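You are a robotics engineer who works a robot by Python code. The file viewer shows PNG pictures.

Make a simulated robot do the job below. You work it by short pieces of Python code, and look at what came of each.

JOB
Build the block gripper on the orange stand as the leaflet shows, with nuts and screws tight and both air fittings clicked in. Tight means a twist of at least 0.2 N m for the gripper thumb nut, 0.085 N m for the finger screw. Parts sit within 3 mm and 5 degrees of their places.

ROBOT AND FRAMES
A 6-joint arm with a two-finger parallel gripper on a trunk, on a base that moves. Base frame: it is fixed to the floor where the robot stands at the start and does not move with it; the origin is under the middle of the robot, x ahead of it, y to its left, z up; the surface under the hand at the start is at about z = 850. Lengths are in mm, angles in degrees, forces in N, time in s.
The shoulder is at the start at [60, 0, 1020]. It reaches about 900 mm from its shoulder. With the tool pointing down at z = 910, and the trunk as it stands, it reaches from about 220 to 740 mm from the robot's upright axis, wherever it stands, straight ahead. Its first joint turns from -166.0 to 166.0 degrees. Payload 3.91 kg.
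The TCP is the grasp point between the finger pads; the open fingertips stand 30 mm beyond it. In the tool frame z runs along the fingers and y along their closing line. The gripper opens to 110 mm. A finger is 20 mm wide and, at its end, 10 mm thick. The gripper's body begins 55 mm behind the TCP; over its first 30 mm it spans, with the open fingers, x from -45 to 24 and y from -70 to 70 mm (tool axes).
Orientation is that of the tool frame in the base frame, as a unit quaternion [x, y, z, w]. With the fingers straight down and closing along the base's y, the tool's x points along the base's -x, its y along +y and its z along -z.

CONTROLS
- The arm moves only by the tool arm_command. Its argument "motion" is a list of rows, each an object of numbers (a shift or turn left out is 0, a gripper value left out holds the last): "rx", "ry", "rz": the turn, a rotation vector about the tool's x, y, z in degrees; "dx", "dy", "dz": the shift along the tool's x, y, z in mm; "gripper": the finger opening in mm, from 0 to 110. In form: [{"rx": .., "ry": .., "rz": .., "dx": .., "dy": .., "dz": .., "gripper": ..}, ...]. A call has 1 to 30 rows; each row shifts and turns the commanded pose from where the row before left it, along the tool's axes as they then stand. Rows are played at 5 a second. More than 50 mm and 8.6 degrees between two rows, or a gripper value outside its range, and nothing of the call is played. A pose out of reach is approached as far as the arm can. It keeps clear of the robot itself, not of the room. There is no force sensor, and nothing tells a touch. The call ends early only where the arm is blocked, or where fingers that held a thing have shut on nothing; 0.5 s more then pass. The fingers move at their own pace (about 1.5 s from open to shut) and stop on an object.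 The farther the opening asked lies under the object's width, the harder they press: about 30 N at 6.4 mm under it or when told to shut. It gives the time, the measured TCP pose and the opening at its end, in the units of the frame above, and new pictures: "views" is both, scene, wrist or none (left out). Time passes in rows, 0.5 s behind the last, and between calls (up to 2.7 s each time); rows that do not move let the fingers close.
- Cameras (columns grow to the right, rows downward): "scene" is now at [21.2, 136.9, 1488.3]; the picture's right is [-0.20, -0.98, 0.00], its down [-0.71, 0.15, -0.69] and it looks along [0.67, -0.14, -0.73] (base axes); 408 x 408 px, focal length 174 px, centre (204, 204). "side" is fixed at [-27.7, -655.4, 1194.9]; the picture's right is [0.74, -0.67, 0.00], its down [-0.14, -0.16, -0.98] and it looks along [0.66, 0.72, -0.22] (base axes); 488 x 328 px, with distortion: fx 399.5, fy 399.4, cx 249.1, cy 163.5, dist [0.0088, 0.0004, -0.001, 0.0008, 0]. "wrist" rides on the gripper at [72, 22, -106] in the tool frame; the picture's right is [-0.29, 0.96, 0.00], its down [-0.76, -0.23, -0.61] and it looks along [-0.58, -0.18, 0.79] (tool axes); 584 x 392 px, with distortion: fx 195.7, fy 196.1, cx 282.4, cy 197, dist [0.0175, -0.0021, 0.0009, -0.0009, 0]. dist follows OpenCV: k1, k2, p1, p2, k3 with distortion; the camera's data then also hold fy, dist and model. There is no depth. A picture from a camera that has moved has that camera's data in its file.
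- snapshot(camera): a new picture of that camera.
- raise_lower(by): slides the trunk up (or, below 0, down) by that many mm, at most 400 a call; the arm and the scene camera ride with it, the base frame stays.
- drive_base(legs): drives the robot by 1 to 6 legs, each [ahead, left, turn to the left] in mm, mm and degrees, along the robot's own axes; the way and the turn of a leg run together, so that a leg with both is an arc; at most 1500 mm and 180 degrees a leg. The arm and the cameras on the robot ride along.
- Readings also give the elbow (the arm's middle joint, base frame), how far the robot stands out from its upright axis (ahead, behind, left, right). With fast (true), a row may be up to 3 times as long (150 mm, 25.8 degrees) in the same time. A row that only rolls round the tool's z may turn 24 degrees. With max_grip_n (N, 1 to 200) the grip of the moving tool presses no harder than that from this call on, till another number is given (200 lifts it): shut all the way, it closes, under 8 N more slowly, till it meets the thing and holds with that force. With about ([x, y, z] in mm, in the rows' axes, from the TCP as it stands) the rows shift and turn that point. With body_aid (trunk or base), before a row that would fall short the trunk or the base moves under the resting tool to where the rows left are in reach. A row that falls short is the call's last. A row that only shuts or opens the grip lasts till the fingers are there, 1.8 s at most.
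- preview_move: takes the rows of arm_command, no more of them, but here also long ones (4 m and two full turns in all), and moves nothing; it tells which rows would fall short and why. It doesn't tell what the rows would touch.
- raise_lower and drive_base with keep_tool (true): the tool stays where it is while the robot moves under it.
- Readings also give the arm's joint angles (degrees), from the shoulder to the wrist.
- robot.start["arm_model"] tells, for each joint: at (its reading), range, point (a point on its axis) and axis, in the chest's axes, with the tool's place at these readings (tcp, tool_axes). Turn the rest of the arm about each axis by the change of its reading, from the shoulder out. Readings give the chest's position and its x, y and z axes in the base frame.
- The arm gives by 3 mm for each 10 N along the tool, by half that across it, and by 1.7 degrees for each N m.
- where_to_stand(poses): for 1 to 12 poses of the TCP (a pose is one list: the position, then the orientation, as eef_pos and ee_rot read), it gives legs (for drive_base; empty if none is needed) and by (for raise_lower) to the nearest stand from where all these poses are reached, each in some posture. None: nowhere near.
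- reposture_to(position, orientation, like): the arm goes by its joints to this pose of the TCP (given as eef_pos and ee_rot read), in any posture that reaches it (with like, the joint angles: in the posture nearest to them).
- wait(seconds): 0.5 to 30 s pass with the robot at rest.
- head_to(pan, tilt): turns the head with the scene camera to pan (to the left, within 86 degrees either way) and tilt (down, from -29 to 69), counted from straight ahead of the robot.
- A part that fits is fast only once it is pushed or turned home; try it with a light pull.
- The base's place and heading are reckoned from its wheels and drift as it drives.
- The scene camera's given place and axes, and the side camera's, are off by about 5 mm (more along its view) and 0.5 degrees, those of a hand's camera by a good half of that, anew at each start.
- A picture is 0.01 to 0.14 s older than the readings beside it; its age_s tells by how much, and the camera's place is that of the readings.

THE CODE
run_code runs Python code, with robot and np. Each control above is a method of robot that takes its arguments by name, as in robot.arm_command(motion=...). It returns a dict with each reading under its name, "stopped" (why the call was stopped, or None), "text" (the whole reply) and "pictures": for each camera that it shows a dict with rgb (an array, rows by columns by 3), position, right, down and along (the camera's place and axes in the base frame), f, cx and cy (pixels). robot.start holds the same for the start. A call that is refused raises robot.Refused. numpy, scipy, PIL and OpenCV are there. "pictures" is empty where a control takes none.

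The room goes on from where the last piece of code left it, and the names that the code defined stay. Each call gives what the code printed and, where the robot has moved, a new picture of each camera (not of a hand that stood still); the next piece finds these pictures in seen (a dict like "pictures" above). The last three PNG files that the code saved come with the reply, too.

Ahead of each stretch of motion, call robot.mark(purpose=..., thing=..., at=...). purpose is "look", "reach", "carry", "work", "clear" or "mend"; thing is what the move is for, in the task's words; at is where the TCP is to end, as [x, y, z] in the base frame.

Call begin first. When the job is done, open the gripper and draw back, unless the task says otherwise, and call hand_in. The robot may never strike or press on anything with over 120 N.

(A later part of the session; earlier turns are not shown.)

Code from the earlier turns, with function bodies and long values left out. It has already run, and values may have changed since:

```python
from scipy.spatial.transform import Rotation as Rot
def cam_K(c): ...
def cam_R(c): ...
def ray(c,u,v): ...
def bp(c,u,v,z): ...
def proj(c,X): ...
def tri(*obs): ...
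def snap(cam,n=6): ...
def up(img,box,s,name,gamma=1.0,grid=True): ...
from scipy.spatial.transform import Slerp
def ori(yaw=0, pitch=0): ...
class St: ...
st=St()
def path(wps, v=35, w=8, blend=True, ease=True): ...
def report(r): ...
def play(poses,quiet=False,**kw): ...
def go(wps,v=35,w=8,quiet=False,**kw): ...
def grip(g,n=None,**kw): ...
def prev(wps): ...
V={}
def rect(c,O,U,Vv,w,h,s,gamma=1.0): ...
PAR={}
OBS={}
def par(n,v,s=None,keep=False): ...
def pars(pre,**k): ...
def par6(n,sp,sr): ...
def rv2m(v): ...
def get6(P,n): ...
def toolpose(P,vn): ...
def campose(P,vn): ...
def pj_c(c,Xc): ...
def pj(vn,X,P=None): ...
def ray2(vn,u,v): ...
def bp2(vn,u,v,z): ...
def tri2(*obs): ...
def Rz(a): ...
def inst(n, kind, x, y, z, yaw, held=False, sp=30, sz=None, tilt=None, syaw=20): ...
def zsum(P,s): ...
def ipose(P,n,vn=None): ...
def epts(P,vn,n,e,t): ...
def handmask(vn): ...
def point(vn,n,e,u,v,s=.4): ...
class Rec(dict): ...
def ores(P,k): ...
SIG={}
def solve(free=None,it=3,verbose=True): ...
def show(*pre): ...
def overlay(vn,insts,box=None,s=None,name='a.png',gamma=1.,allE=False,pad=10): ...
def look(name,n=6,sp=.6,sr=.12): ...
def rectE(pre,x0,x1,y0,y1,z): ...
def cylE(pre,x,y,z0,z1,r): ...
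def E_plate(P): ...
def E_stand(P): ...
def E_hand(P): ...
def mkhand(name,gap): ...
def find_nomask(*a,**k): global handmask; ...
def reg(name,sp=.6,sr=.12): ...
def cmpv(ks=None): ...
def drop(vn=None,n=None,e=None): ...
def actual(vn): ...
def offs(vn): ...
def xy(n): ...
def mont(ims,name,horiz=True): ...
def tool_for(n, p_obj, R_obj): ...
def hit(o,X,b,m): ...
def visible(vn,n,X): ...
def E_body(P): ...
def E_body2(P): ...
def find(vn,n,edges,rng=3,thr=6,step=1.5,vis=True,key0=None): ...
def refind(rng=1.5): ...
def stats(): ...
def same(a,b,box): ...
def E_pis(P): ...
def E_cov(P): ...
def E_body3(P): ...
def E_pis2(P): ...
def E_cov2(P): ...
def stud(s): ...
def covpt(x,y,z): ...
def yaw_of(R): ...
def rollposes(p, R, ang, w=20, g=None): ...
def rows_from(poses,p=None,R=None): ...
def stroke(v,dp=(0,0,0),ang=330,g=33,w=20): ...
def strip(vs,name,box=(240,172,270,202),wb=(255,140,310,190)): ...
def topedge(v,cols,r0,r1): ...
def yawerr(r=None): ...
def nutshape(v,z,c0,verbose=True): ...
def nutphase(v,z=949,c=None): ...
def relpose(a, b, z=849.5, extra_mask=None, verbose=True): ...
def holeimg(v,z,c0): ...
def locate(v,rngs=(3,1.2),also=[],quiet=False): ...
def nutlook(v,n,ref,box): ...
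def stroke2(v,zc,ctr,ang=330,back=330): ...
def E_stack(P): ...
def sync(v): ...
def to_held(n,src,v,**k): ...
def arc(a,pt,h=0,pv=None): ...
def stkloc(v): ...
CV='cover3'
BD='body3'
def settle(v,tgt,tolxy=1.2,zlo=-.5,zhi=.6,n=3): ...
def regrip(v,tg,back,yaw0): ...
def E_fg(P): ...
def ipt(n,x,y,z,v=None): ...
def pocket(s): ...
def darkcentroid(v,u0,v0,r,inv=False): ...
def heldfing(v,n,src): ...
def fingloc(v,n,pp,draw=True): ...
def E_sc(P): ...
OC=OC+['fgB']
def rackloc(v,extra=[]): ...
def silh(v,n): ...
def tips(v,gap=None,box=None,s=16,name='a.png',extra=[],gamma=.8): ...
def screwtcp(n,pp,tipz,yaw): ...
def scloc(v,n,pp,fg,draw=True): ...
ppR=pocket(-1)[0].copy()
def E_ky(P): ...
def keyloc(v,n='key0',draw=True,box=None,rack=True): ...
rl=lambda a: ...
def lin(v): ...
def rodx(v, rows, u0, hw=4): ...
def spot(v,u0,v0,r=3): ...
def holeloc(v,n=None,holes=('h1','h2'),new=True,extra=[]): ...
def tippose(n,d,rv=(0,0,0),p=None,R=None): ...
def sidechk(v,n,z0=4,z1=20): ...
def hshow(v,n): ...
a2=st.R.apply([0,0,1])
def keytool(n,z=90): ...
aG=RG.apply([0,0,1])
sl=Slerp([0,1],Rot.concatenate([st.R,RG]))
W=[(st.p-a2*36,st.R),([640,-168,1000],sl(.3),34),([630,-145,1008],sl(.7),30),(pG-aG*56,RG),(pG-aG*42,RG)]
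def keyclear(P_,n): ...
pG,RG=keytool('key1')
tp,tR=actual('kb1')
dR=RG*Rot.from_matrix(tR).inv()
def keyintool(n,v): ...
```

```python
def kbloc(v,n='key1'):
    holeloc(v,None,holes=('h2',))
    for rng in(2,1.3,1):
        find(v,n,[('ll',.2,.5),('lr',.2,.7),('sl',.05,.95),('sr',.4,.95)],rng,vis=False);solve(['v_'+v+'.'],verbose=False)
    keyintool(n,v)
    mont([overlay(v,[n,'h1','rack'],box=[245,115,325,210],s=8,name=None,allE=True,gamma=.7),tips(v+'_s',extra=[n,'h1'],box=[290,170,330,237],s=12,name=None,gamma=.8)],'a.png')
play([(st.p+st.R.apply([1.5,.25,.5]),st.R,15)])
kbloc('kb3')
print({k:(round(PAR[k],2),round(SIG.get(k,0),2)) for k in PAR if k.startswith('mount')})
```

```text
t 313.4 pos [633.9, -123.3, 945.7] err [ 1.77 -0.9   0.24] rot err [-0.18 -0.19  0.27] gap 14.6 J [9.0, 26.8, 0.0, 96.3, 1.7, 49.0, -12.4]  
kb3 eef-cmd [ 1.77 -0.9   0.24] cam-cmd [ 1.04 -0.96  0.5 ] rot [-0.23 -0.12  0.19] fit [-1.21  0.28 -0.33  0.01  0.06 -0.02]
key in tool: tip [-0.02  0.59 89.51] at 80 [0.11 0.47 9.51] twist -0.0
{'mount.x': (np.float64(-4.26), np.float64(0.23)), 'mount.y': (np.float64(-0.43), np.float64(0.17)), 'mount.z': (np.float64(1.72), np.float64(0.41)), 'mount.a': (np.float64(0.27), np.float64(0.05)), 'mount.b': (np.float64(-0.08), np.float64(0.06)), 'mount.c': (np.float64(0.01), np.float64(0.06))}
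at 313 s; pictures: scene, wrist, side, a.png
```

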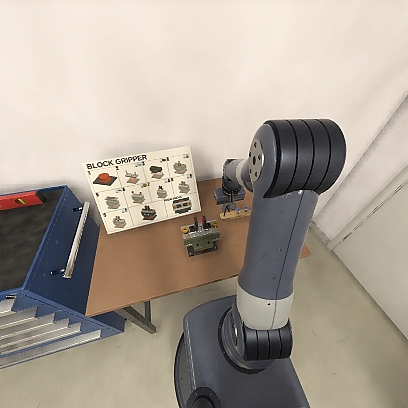

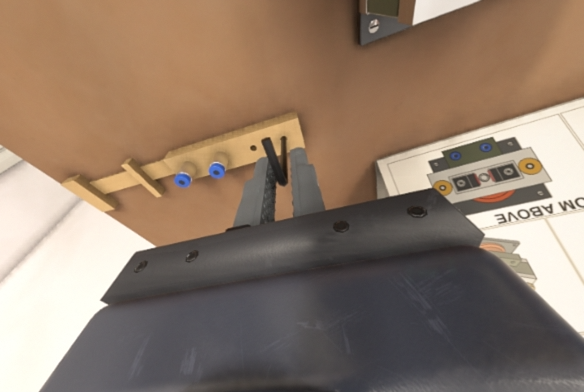

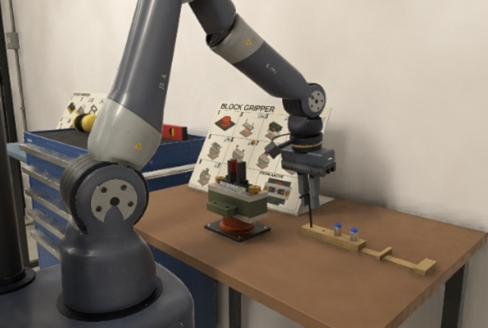

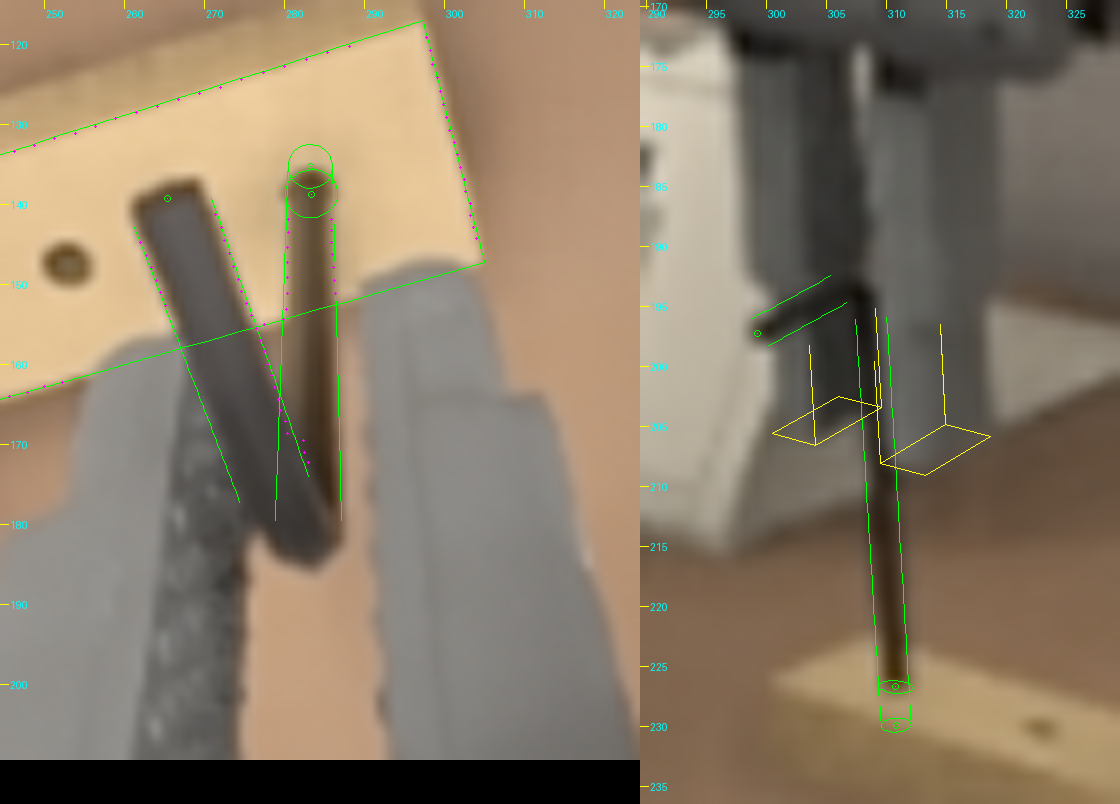

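```python
grip(0,200)
holeloc('kb4',None,holes=('h2',));keyintool('key1','kb4')
assert 2<st.last['finger_gap']<7
to_held('keyG','key1','kb4',sp=1,sz=1,tilt=1,syaw=3)
robot.mark(purpose='carry',thing='hex key',at=[538.4,-22.,1060.])
aG=st.R.apply([0,0,1])
go([(st.p-aG*28,st.R)],v=8)
holeloc('kb5',None,holes=('h2',))
mont([overlay('kb5',['keyG','h1','rack'],box=[250,115,310,195],s=10,name=None,allE=True,gamma=.7),tips('kb5_s',extra=['keyG','h1'],box=[290,170,330,237],s=12,name=None,gamma=.8)],'a.png')
```

```text
t 314.1 pos [633.5, -123.4, 945.7] err [ 1.37 -1.    0.24] rot err [-0.07 -0.08  0.27] gap 4.6 J [9.0, 26.8, 0.0, 96.3, 1.8, 49.1, -12.4]  
kb4 eef-cmd [ 1.37 -1.    0.24] cam-cmd [ 0.67 -1.15  0.44] rot [-0.21 -0.02  0.18] fit [-1.13  0.3  -0.39  0.03  0.06 -0.02]
key in tool: tip [-0.45  0.66 89.39] at 80 [-0.18  0.58  9.39] twist -0.03
t 315.3 pos [628.0, -121.8, 974.5] err [-0.31  0.7   1.3 ] rot err [-0.19 -0.08  0.27] gap 4.6 J [9.0, 23.4, 0.0, 95.4, 1.6, 53.3, -12.2]  
kb5 eef-cmd [-0.31  0.7   1.3 ] cam-cmd [-0.29  0.84  0.5 ] rot [-0.13 -0.1   0.15] fit [-0.94 -0.87  0.02 -0.09  0.06 -0.03]
at 315 s; pictures: scene, wrist, side, a.png
```

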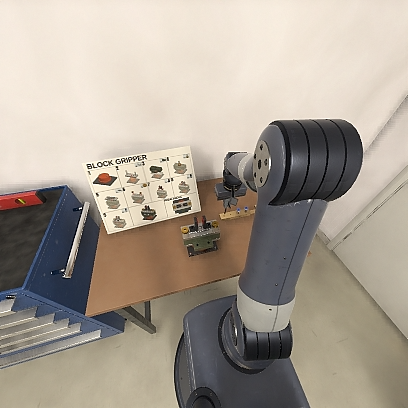

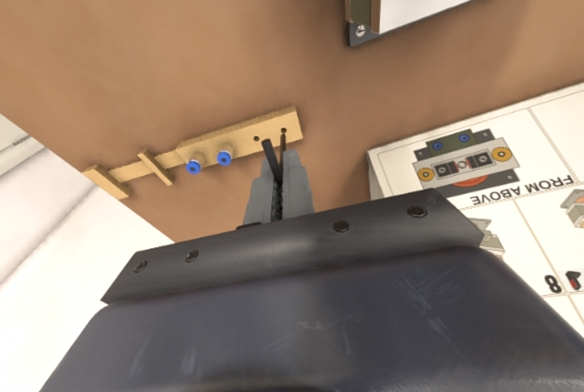

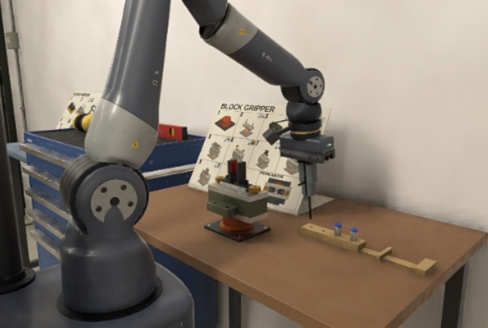

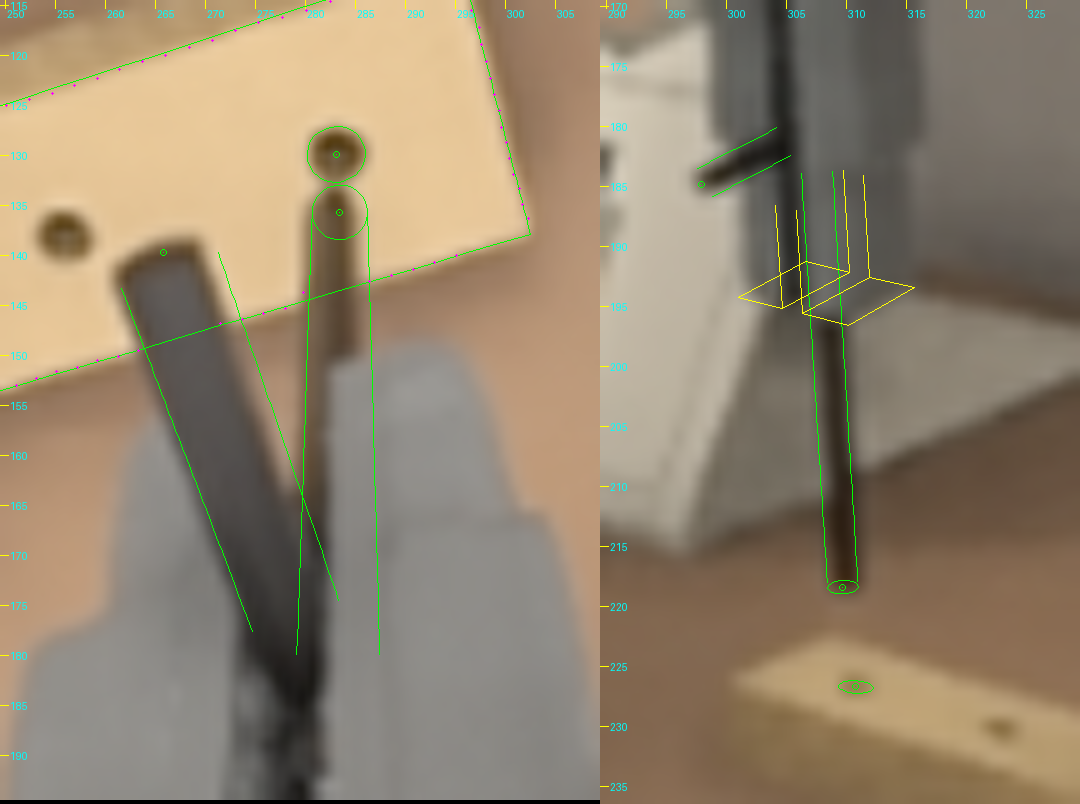

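```python
KG=[('ll',.05,.4),('lr',.05,.4),('sl',.45,.95),('sr',.45,.95)]
for rng in(1.5,1):
    find('kb5','keyG',KG,rng,vis=False);find('kb5_s','keyG',[('ll',.05,.6),('lr',.05,.6),('sl',.5,.9),('sr',.5,.9)],rng,vis=False);solve(['keyG.','v_kb5.'])
keyintool('keyG','kb5');print({k:(round(PAR[k],2),round(SIG[k],2)) for k in PAR if k.startswith(('keyG'))})
sync('kb5')
Y0=160.
LK=-PAR['keyG.z']
def ktcp(pp,tipz,yaw): return np.array([pp[0],pp[1],tipz])-Rz(yaw)@ipose(PAR,'keyG')[0]
hv=ktcp(ppR,972.2+7,Y0)
go([([622,-118,1030],ori(30,4)),([590,-85,1100],ori(95)),(hv+[6,-14,32],ori(145)),(hv+[0,-2,14],ori(Y0)),(hv,ori(Y0))],v=20,w=8)
def ksloc(v,sc,draw=True,n=6,side=True):
    look(v,n);V[v]['occ']=OC;locate(v,quiet=True)
    for rng in(1.5,1.1):
        for m in('nutR3','nutL'): find(v,m,['top'],rng)
        solve(['v_'+v+'.'],verbose=False)
    p,R=ipose(PAR,'keyG',v);d=p-ipt(sc,0,0,0);print(v,'tip-head',d,'axis',np.degrees(R[:2,2]),'offs',offs(v),'gap',V[v]['gap'])
    if side: sidechk(v,'keyG',12,30)
    if draw: mont([overlay(v,['keyG',sc,CV,BD,'nutR3','nutL','stand'],box=[215,60,365,200],s=5,name=None,gamma=.7),overlay(v,['keyG',sc],box=[270,120,296,155],s=18,name=None,allE=True,gamma=.5),overlay(v+'_s',['keyG',sc],s=12,name=None,allE=True,gamma=.7,pad=6)],'a.png')
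    return d
d=ksloc('kc1','scR')
```

```text
median px 0.1 n 176
median px 0.1 n 178
key in tool: tip [-0.61 -0.36 89.28] at 80 [-0.53 -0.5   9.28] twist 1.08
{'keyG.x': (np.float64(0.61), np.float64(0.51)), 'keyG.y': (np.float64(-0.36), np.float64(0.24)), 'keyG.yaw': (np.float64(-1.11), np.float64(1.33)), 'keyG.z': (np.float64(-89.28), np.float64(0.54)), 'keyG.ta': (np.float64(0.04), np.float64(0.51)), 'keyG.tb': (np.float64(0.14), np.float64(0.77))}
t 320.2 pos [541.7, -23.7, 1067.7] err [ 2.85 -1.27 -0.78] rot err [ 0.02  0.11 -0.04] gap 4.6 J [-6.1, 7.5, 0.0, 96.6, 0.1, 75.8, -153.7]  
kc1 tip-head [ 2.14 -2.08  7.3 ] axis [0.02 0.01] offs [ 2.03 -2.19  0.29] gap 4.6
side px -1.15 +- 0.02
at 320 s; pictures: scene, wrist, side, a.png
```

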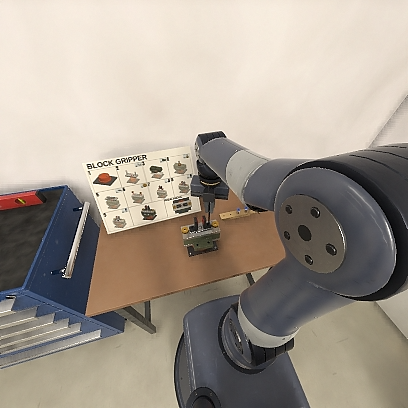

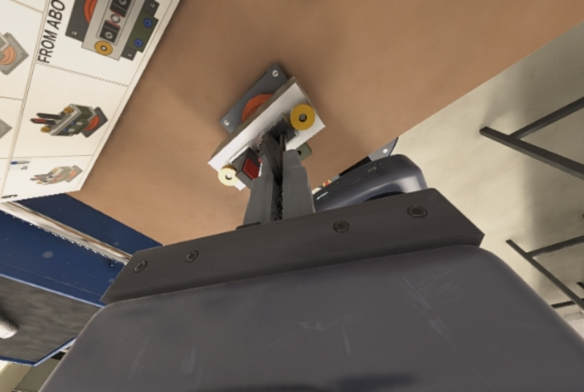

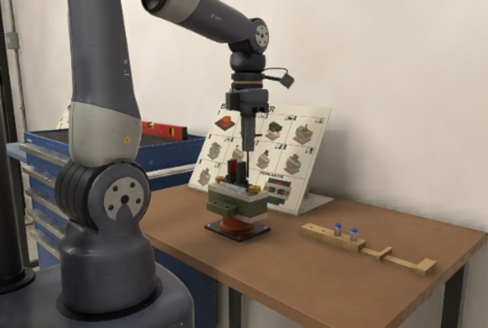

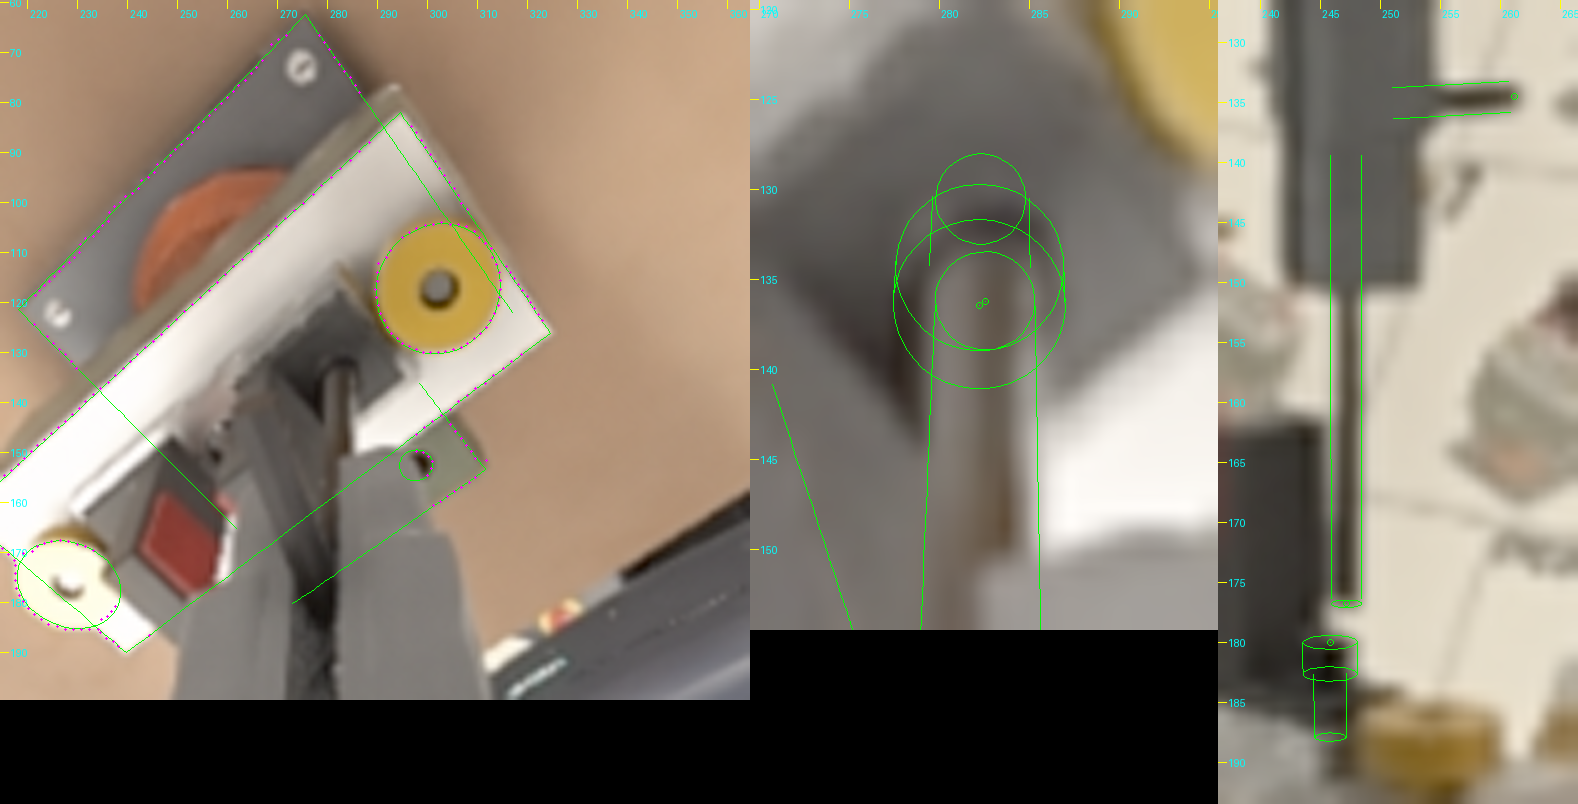

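```python
def edgeres(v,n,ed,rng=1.2):
    find(v,n,[ed],rng,vis=False,step=1,key0=('tmp',));o=OBS.pop(('tmp',),None)
    if o is None: return np.nan
    return np.median((o['uv']-pj(v,epts(PAR,v,n,ed[0],o['t'])))[:,0])
def sidechk(v,n,z0=None,z1=None):
    tz=ipose(PAR,n,v)[0][2];t0=(1019-tz)/82.6 if z0 is None else z0/82.6;t1=.66 if z1 is None else z1/82.6
    a,b=edgeres(v+'_s',n,('ll',t0,t1)),edgeres(v+'_s',n,('lr',t0,t1));print('  side px',round(a,2),round(b,2),'mean',round((a+b)/2,2));return (a+b)/2
def ksloc(v,sc,draw=True,n=6,side=True):
    look(v,n);V[v]['occ']=OC;locate(v,quiet=True)
    for rng in(1.5,1.1):
        for m in('nutR3','nutL'): find(v,m,['top'],rng)
        solve(['v_'+v+'.'],verbose=False)
    p,R=ipose(PAR,'keyG',v);d=p-ipt(sc,0,0,0);print(v,'tip-head',d,'axis',np.degrees(R[:2,2]),'offs',offs(v),'gap',V[v]['gap'])
    if side: sidechk(v,'keyG')
    if draw: mont([overlay(v,['keyG',sc,CV,BD,'nutR3','nutL','stand'],box=[215,60,365,200],s=4,name=None,gamma=.7),overlay(v,['keyG',sc],box=[270,120,296,155],s=16,name=None,allE=True,gamma=.5),overlay(v+'_s',['keyG',sc],s=10,name=None,allE=True,gamma=.7,pad=6)],'a.png')
    return d
sidechk('kc1','keyG')
print('head right edge',[edgeres('kc1_s','scR',(e,.1,.9)) for e in('hl','hr')],'left screw',[edgeres('kc1_s','scL',(e,.1,.9)) for e in('hl','hr')])
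play([(st.p+[-1.55,1.5,-4.8],st.R,None)])
d=ksloc('kc2','scR')
```

```text
side px 0.0 0.4 mean 0.2
head right edge [np.float64(0.0), np.float64(0.3999981411706699)] left screw [np.float64(0.3999759359919608), np.float64(0.1999821195551874)]
t 320.7 pos [542.1, -21.6, 1063.1] err [ 4.8  -0.67 -0.58] rot err [-0.   -0.   -0.15] gap 4.6 J [-6.3, 7.7, 0.0, 97.3, 0.0, 75.0, -153.4]  
kc2 tip-head [ 1.25 -0.86  2.19] axis [0.04 0.01] offs [ 2.73 -2.45 -0.01] gap 4.6
  side px 0.0 0.3 mean 0.15
at 321 s; pictures: scene, wrist, side, a.png
```

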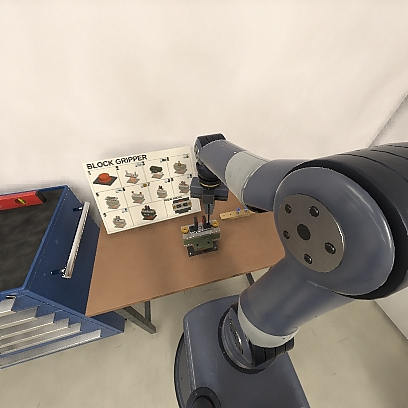

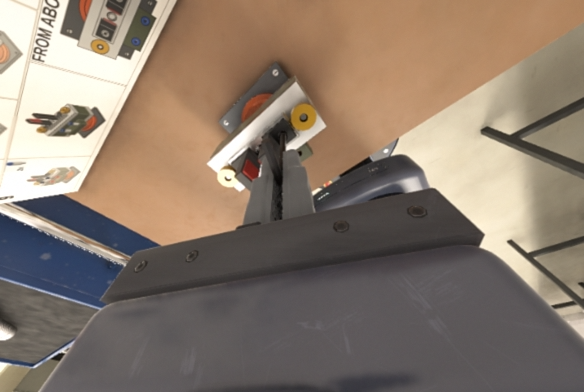

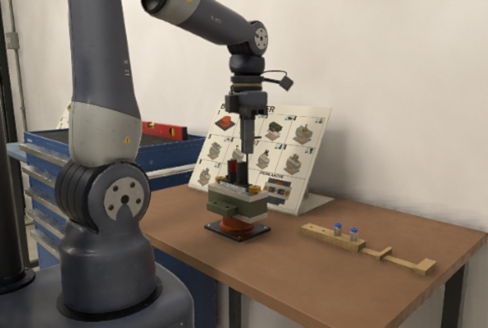

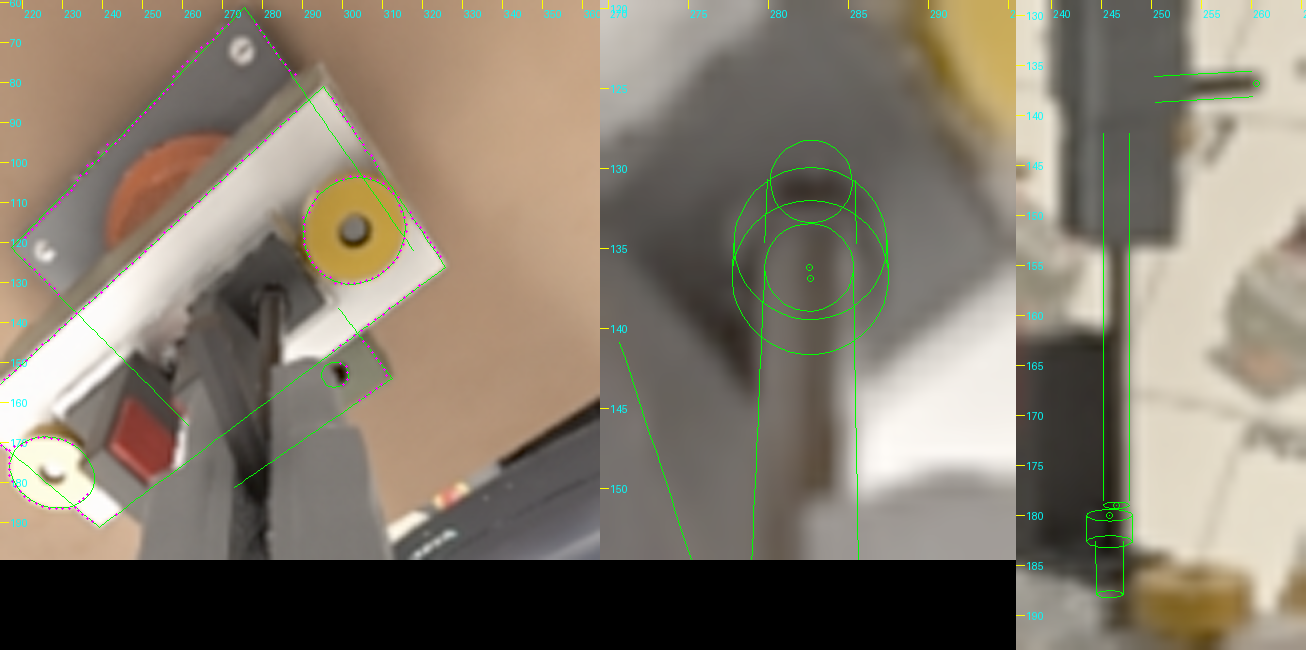

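```python
robot.mark(purpose='work',thing='right finger screw, with the hex key',at=[538.4,-22.,1055.])
p0=st.p+[-1.1,.75,0]
play([(p0+[0,0,-1],st.R,None),(p0+[0,0,-3.8],st.R,None)])
d=ksloc('kc3','scR')
```

```text
t 321.3 pos [539.1, -21.5, 1062.1] err [ 2.9  -1.32  2.22] rot err [-0.04 -0.23 -0.28] gap 4.6 J [-6.7, 7.5, 0.0, 97.8, -0.1, 74.5, -153.0]  
kc3 tip-head [-0.24  0.17  0.93] axis [-0.15  0.07] offs [ 2.03 -2.09  2.53] gap 4.6
  side px 0.2 0.3 mean 0.25
at 321 s; pictures: scene, wrist, side, a.png
```

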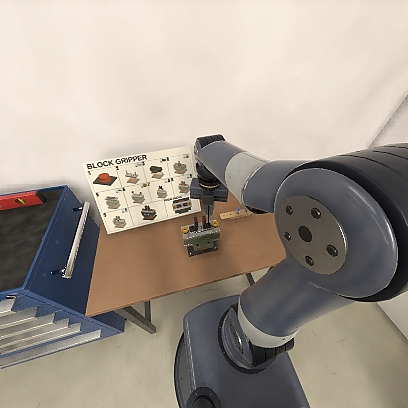

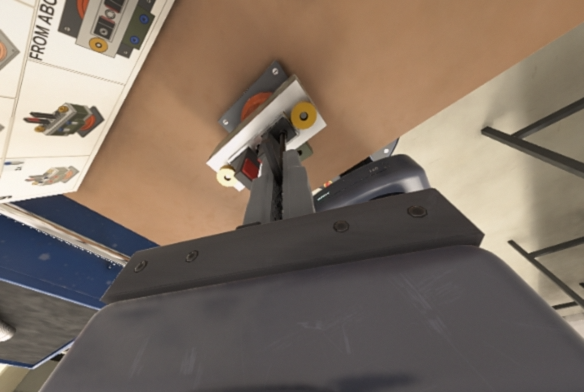

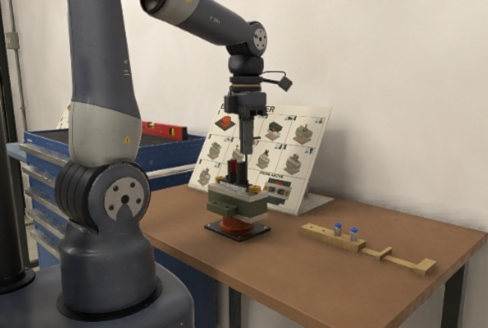

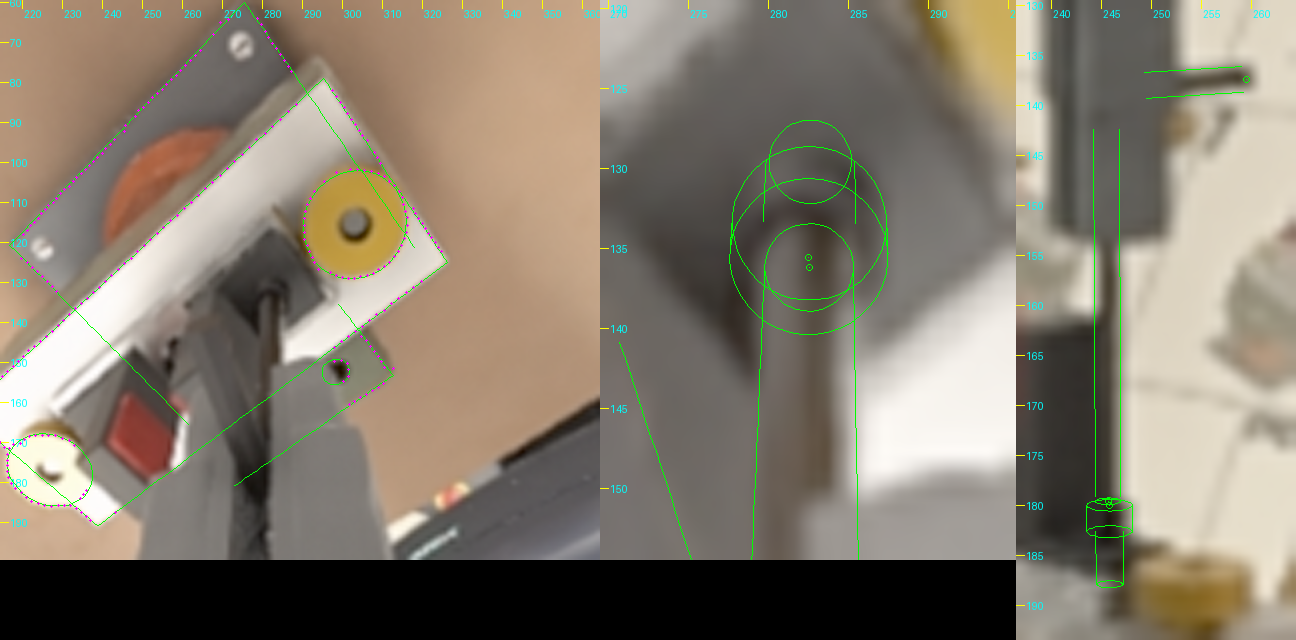

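```python
def roll(a,w=20,dz=0,dxy=(0,0),quiet=True):
    P_=rollposes(st.p,st.R,a,w);n=len(P_);p0=st.p.copy()
    return play([(p0+np.array([dxy[0],dxy[1],dz])*(i+1)/n,R,None) for i,(p,R,g) in enumerate(P_)],quiet=quiet)
roll(30,10);d=ksloc('kc4','scR')
if d[2]>-.5:
    roll(30,10);d=ksloc('kc5','scR')
```

```text
kc4 tip-head [-0.18  0.52  0.36] axis [-0.34  0.28] offs [ 1.44 -1.48  1.96] gap 4.6
  side px 0.5 0.5 mean 0.5
kc5 tip-head [-0.03  0.63 -0.13] axis [-0.34  0.34] offs [ 1.24 -1.14  1.47] gap 4.6
  side px 0.1 0.4 mean 0.25
at 324 s; pictures: scene, wrist, side, a.png
```

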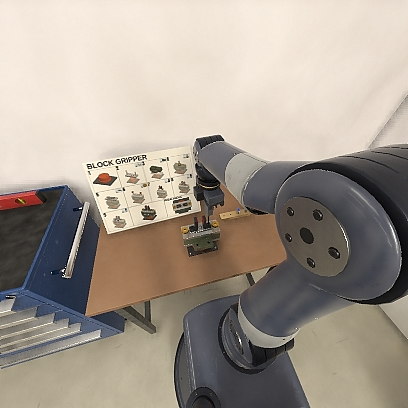

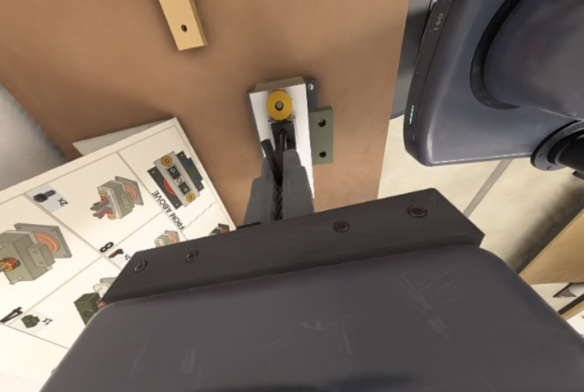

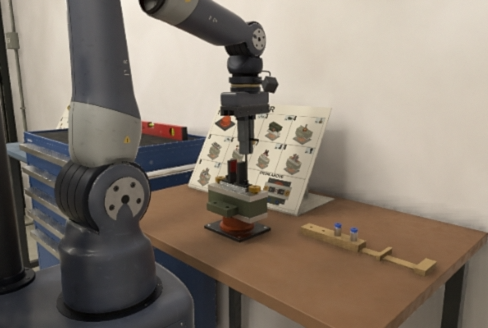

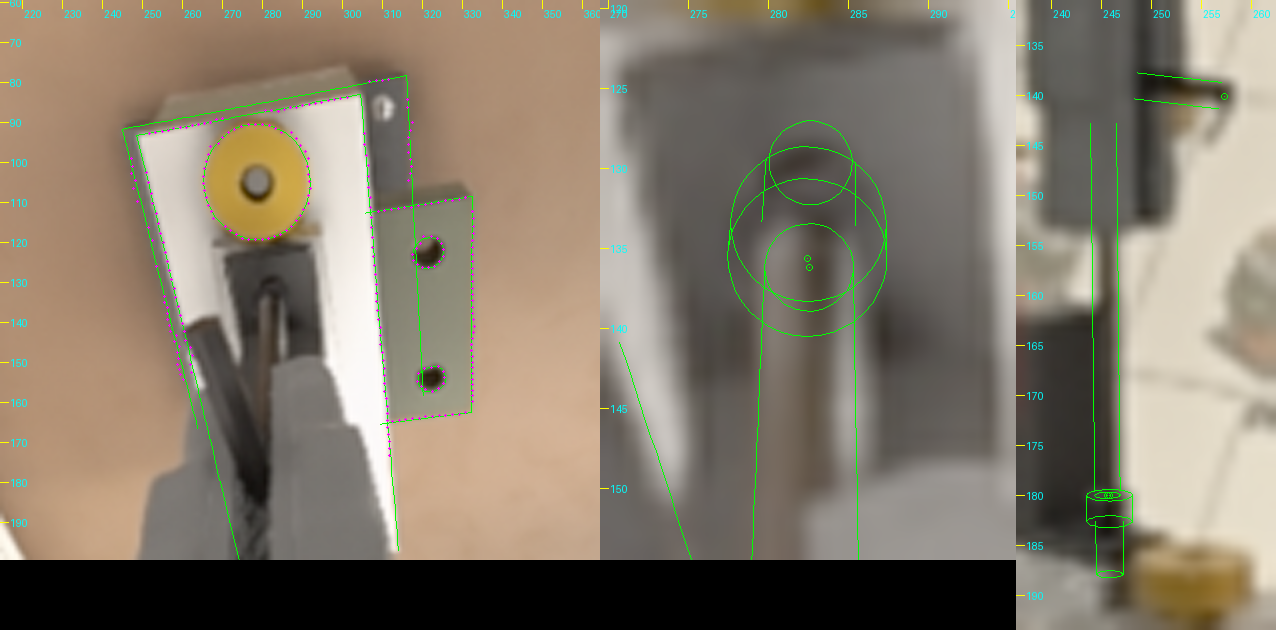

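```python
roll(30,10,dz=-2);d=ksloc('kc6','scR')
for v in('kc2','kc3','kc4','kc5','kc6'): print(v,V[v]['tp']-V[v]['cmdp'],V[v]['cp']-V[v]['cmdp'],V[v]['J'])
mont([up(V[k+'_s']['rgb'],(236,130,262,190),10,None,.7) for k in('kc2','kc3','kc4','kc5','kc6')],'b.png')
```

```text
kc6 tip-head [0.13 0.55 0.15] axis [-0.51  0.16] offs [ 0.88 -1.22  3.74] gap 4.6
  side px 0.4 0.4 mean 0.4
kc2 [ 4.8  -0.67 -0.58] [ 3.33 -3.16  0.06] [-6.3, 7.7, 0.0, 97.3, 0.0, 75.0, -153.4]
kc3 [ 2.9  -1.32  2.22] [ 1.86 -2.77  3.15] [-6.7, 7.5, 0.0, 97.8, -0.1, 74.5, -153.0]
kc4 [ 2.6  -0.92  2.12] [ 1.75 -1.3   1.65] [-6.9, 7.3, 0.0, 97.9, -0.4, 74.4, -123.0]
kc5 [ 1.7  -1.52  1.62] [ 0.65 -1.68  1.15] [-7.0, 7.2, 0.0, 98.0, -0.5, 74.3, -92.9]
kc6 [ 1.6  -1.62  3.52] [-0.43 -0.65  4.4 ] [-6.9, 7.3, 0.0, 98.0, -0.3, 74.3, -63.1]
at 325 s; pictures: scene, wrist, side, a.png, b.png
```

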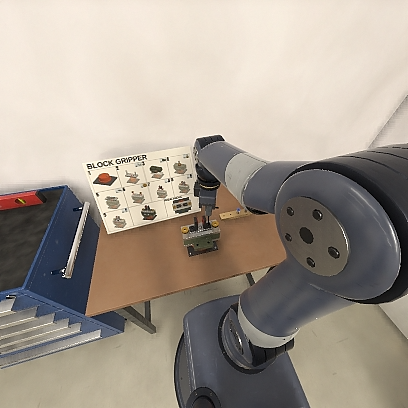

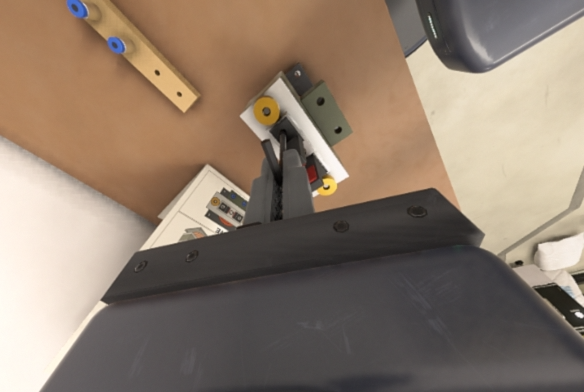

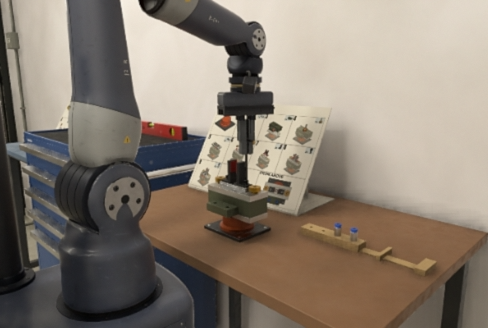

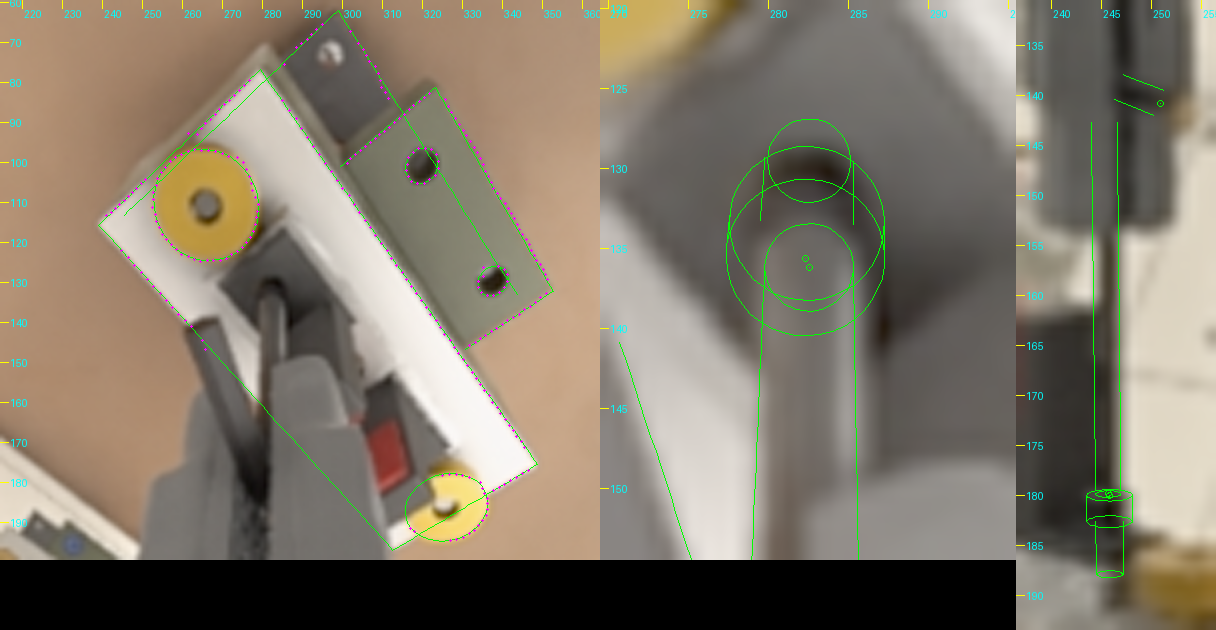

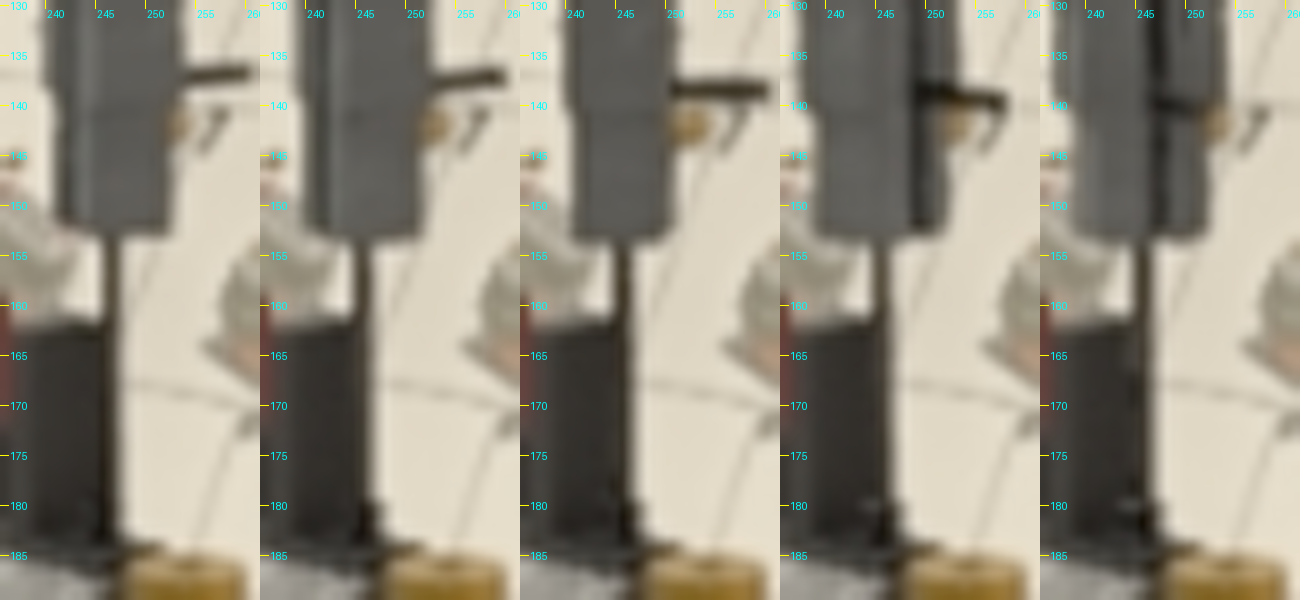

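```python
roll(40,12,dz=1.5);d=ksloc('kc7','scR')
for k in('kc8','kc9','kc10'):
    if d[2]<-1.5: break
    roll(40,12);d=ksloc(k,'scR')
ks=[k for k in('kc6','kc7','kc8','kc9','kc10') if k in V]
for v in ks: print(v,V[v]['tp']-V[v]['cmdp'],V[v]['cp']-V[v]['cmdp'],V[v]['J'])
mont([up(V[k+'_s']['rgb'],(232,130,262,195),10,None,.7) for k in ks],'b.png')
```

```text
kc7 tip-head [ 0.72  0.84 -0.68] axis [-0.97  0.31] offs [ 0.71 -0.2   1.39] gap 4.6
  side px 0.0 0.3 mean 0.15
kc8 tip-head [ 0.4   0.16 -0.46] axis [-0.87  0.24] offs [ 0.83 -0.58  1.62] gap 4.6
  side px -0.1 0.3 mean 0.1
kc9 tip-head [ 0.19 -0.18 -0.47] axis [-0.61  0.1 ] offs [ 1.5  -1.01  1.63] gap 4.6
  side px 0.2 0.2 mean 0.2
kc10 tip-head [-0.38  0.31 -0.01] axis [-0.53  0.06] offs [ 1.51 -0.79  2.09] gap 4.6
  side px 0.3 0.4 mean 0.35
kc6 [ 1.6  -1.62  3.52] [-0.43 -0.65  4.4 ] [-6.9, 7.3, 0.0, 98.0, -0.3, 74.3, -63.1]
kc7 [ 1.6  -0.32  2.52] [0.89 0.05 1.46] [-7.1, 6.9, 0.0, 98.5, -0.5, 73.8, -22.7]
kc8 [ 2.   -0.32  2.32] [ 1.38 -0.59  2.46] [-7.1, 7.1, 0.0, 98.2, -0.5, 74.0, 17.4]
kc9 [ 2.3  -1.72  1.72] [ 1.34 -1.33  1.34] [-6.8, 7.2, 0.0, 98.2, -0.1, 74.1, 56.8]
kc10 [ 2.4  -1.32  1.62] [ 1.94 -1.62  2.29] [-6.8, 7.3, 0.0, 98.1, -0.1, 74.2, 96.8]
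at 330 s; pictures: scene, wrist, side, a.png, b.png
```

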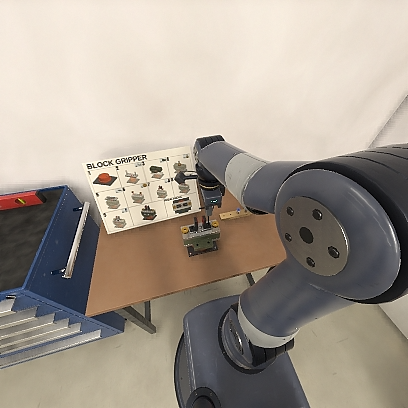

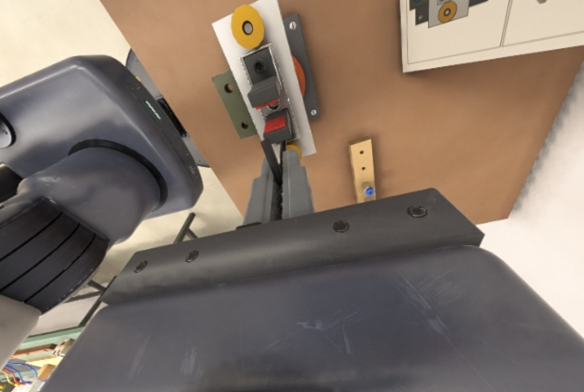

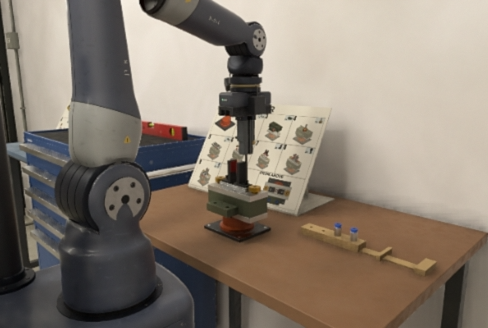

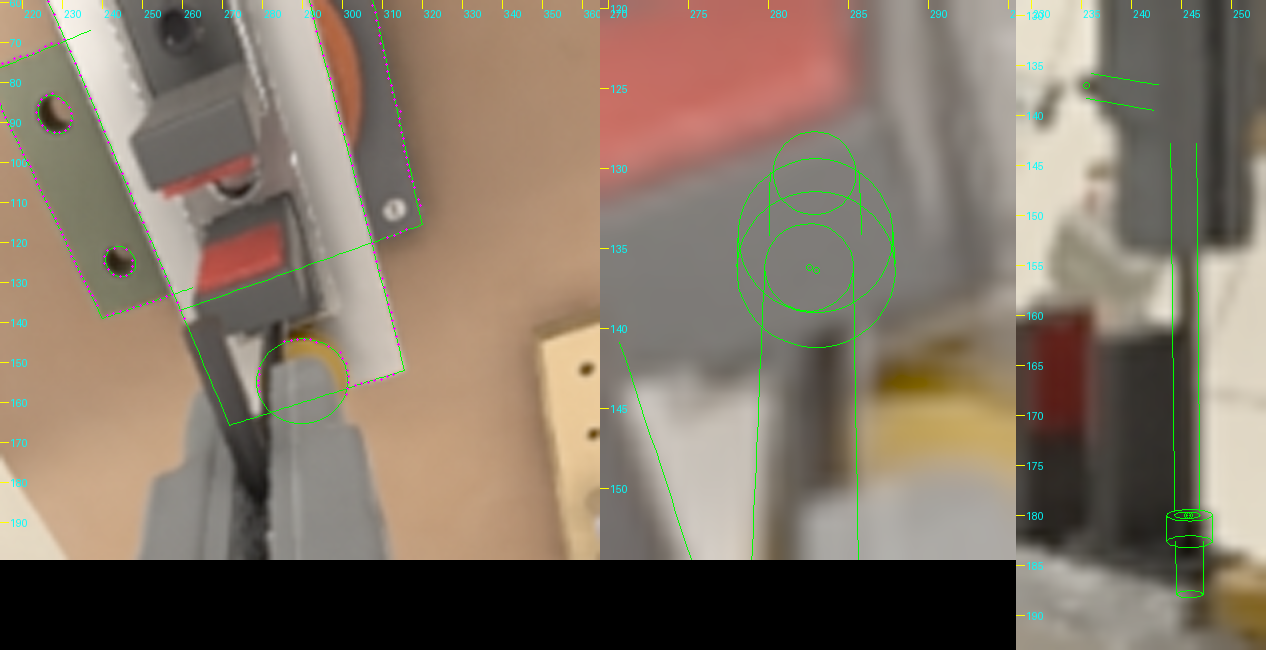

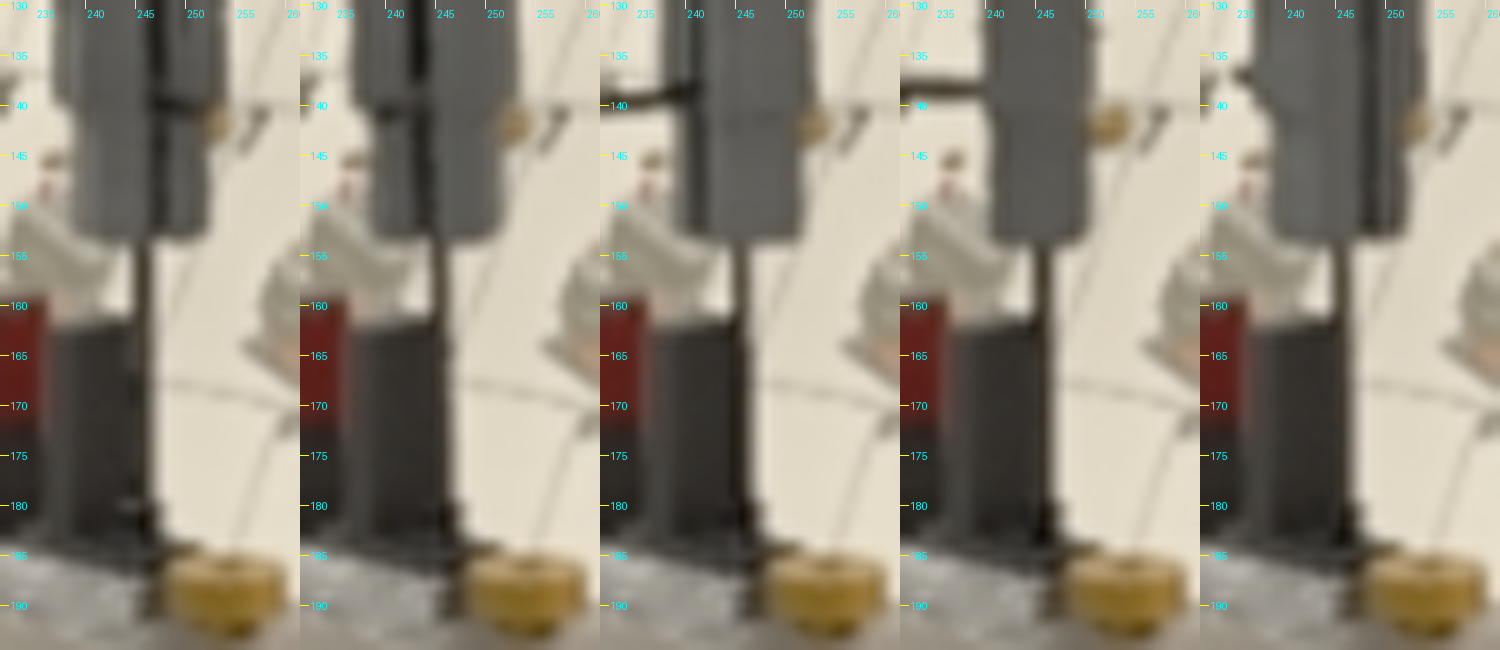

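```python
for k in('sb9','kc1','kc3','kc5','kc7','kc9','kc10'):
    g=V[k+'_s']['rgb'].astype(float).mean(2);b=g[175:179,253:257].mean();print(k);print(np.round(g[176:186,243:250].T/b*100).astype(int))
mont([mont([up(V[k]['rgb'],(272,122,294,146),14,None,.5,False) for k in ks],None) for ks in(('kc1','kc2','kc3','kc4'),('kc5','kc6','kc7','kc8'))],'a.png',False)
def sock(v,n,r=9,s=18,g=.45):
    u=pj(v,ipt(n,0,0,0));return up(V[v]['rgb'],(u[0]-r+.5,u[1]-r+.5,u[0]+r+.5,u[1]+r+.5),s,None,g,False)
mont([mont([sock(*a) for a in b],None) for b in([('sa1','s1'),('sa2','s1'),('sa3','s1'),('sa5','s1')],[('sb1','s1'),('sb2','s1'),('sb9','scR'),('sa9','scL')])],'b.png',False)
```

```text
sb9
[[ 28  17   8   8   8   6   7  11  13  17]
 [ 26  15   7  14  15   8   7  11  12  15]
 [ 26  28  29  24  16   8   6   5   9  17]
 [ 43  65  72  57  22   3   4   4   9  16]
 [ 73  92  97  80  37  20  23  15  12  14]
 [ 98  99 100  93  67  62  64  43  22  16]
 [100  98  98  99  95  96  97  72  33  24]]
kc1
[[ 12  11  11  12  11  10  10  13  13  17]
 [ 10   9  10  16  16   8   9  11  12  16]
 [ 17  25  28  25  16   8   7   5   9  17]
 [ 34  55  68  55  22   4   5   5   9  16]
 [ 20  54  88  78  36  21  23  15  12  15]
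 [ 43  62  93  94  68  63  65  44  23  16]
 [ 92  94 100 101  97  98  97  73  34  24]]
kc3
[[ 11  11  10  10  10   9  10  12  13  17]
 [ 11  11  11  11  11  10  10  12  12  16]
 [ 13  12  12  11  10  10   9   6   9  18]
 [ 23  23  23  22  10   6   5   5   9  17]
 [ 63  63  64  59  32  22  25  16  13  15]
 [100 100 101  96  69  64  66  44  24  16]
 [101 101 101 102  97  98  98  74  34  24]]
kc5
[[ 11  11  10  10  10   8   9  12  14  17]
 [ 11  11  10  11  16  10   9  12  12  16]
 [ 12  12  10  12  19  12   9   6   8  18]
 [ 20  19  19  18  15   8   6   5   8  16]
 [ 57  57  57  53  32  23  24  17  14  15]
 [ 98  98  98  93  71  64  65  44  24  16]
 [101 101 101 102  97  98  98  74  34  24]]
kc7
[[ 11  11  10  10   9   8   8  12  13  17]
 [ 11  10  10  10  11   7   7  12  13  16]
 [ 11  11  11  11  11   8   8  13  14  17]
 [ 21  20  21  19  11   6   5   8  10  16]
 [ 58  58  58  53  31  22  24  16  13  15]
 [ 97  97  98  93  70  64  65  44  23  16]
 [101 101 101 101  97  98  98  74  34  24]]
kc9
[[ 11  11  11  10   9   8   9  12  13  17]
 [ 12  11  11  11   8   7   8  11  12  16]
 [ 13  13  13  13  11   9   7   5   7  17]
 [ 17  17  17  16   8   4   5   3   7  16]
 [ 57  57  57  51  29  22  24  15  13  15]
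 [ 98  98  98  93  69  64  65  43  23  16]
 [101 101 102 102  97  99  98  74  34  24]]
kc10
[[ 11  11  10   9   8   8   8  12  13  17]
 [ 11  11  10  10   8   8   8  11  12  16]
 [ 12  11  11  11  11  10   9   6   7  17]
 [ 20  20  20  20  13   7   5   3   7  17]
 [ 58  58  58  56  34  23  24  15  13  16]
 [ 98  98  98  96  73  64  66  43  24  16]
 [101 101 101 102  97  98  98  74  34  24]]
at 330 s; pictures: a.png, b.png
```

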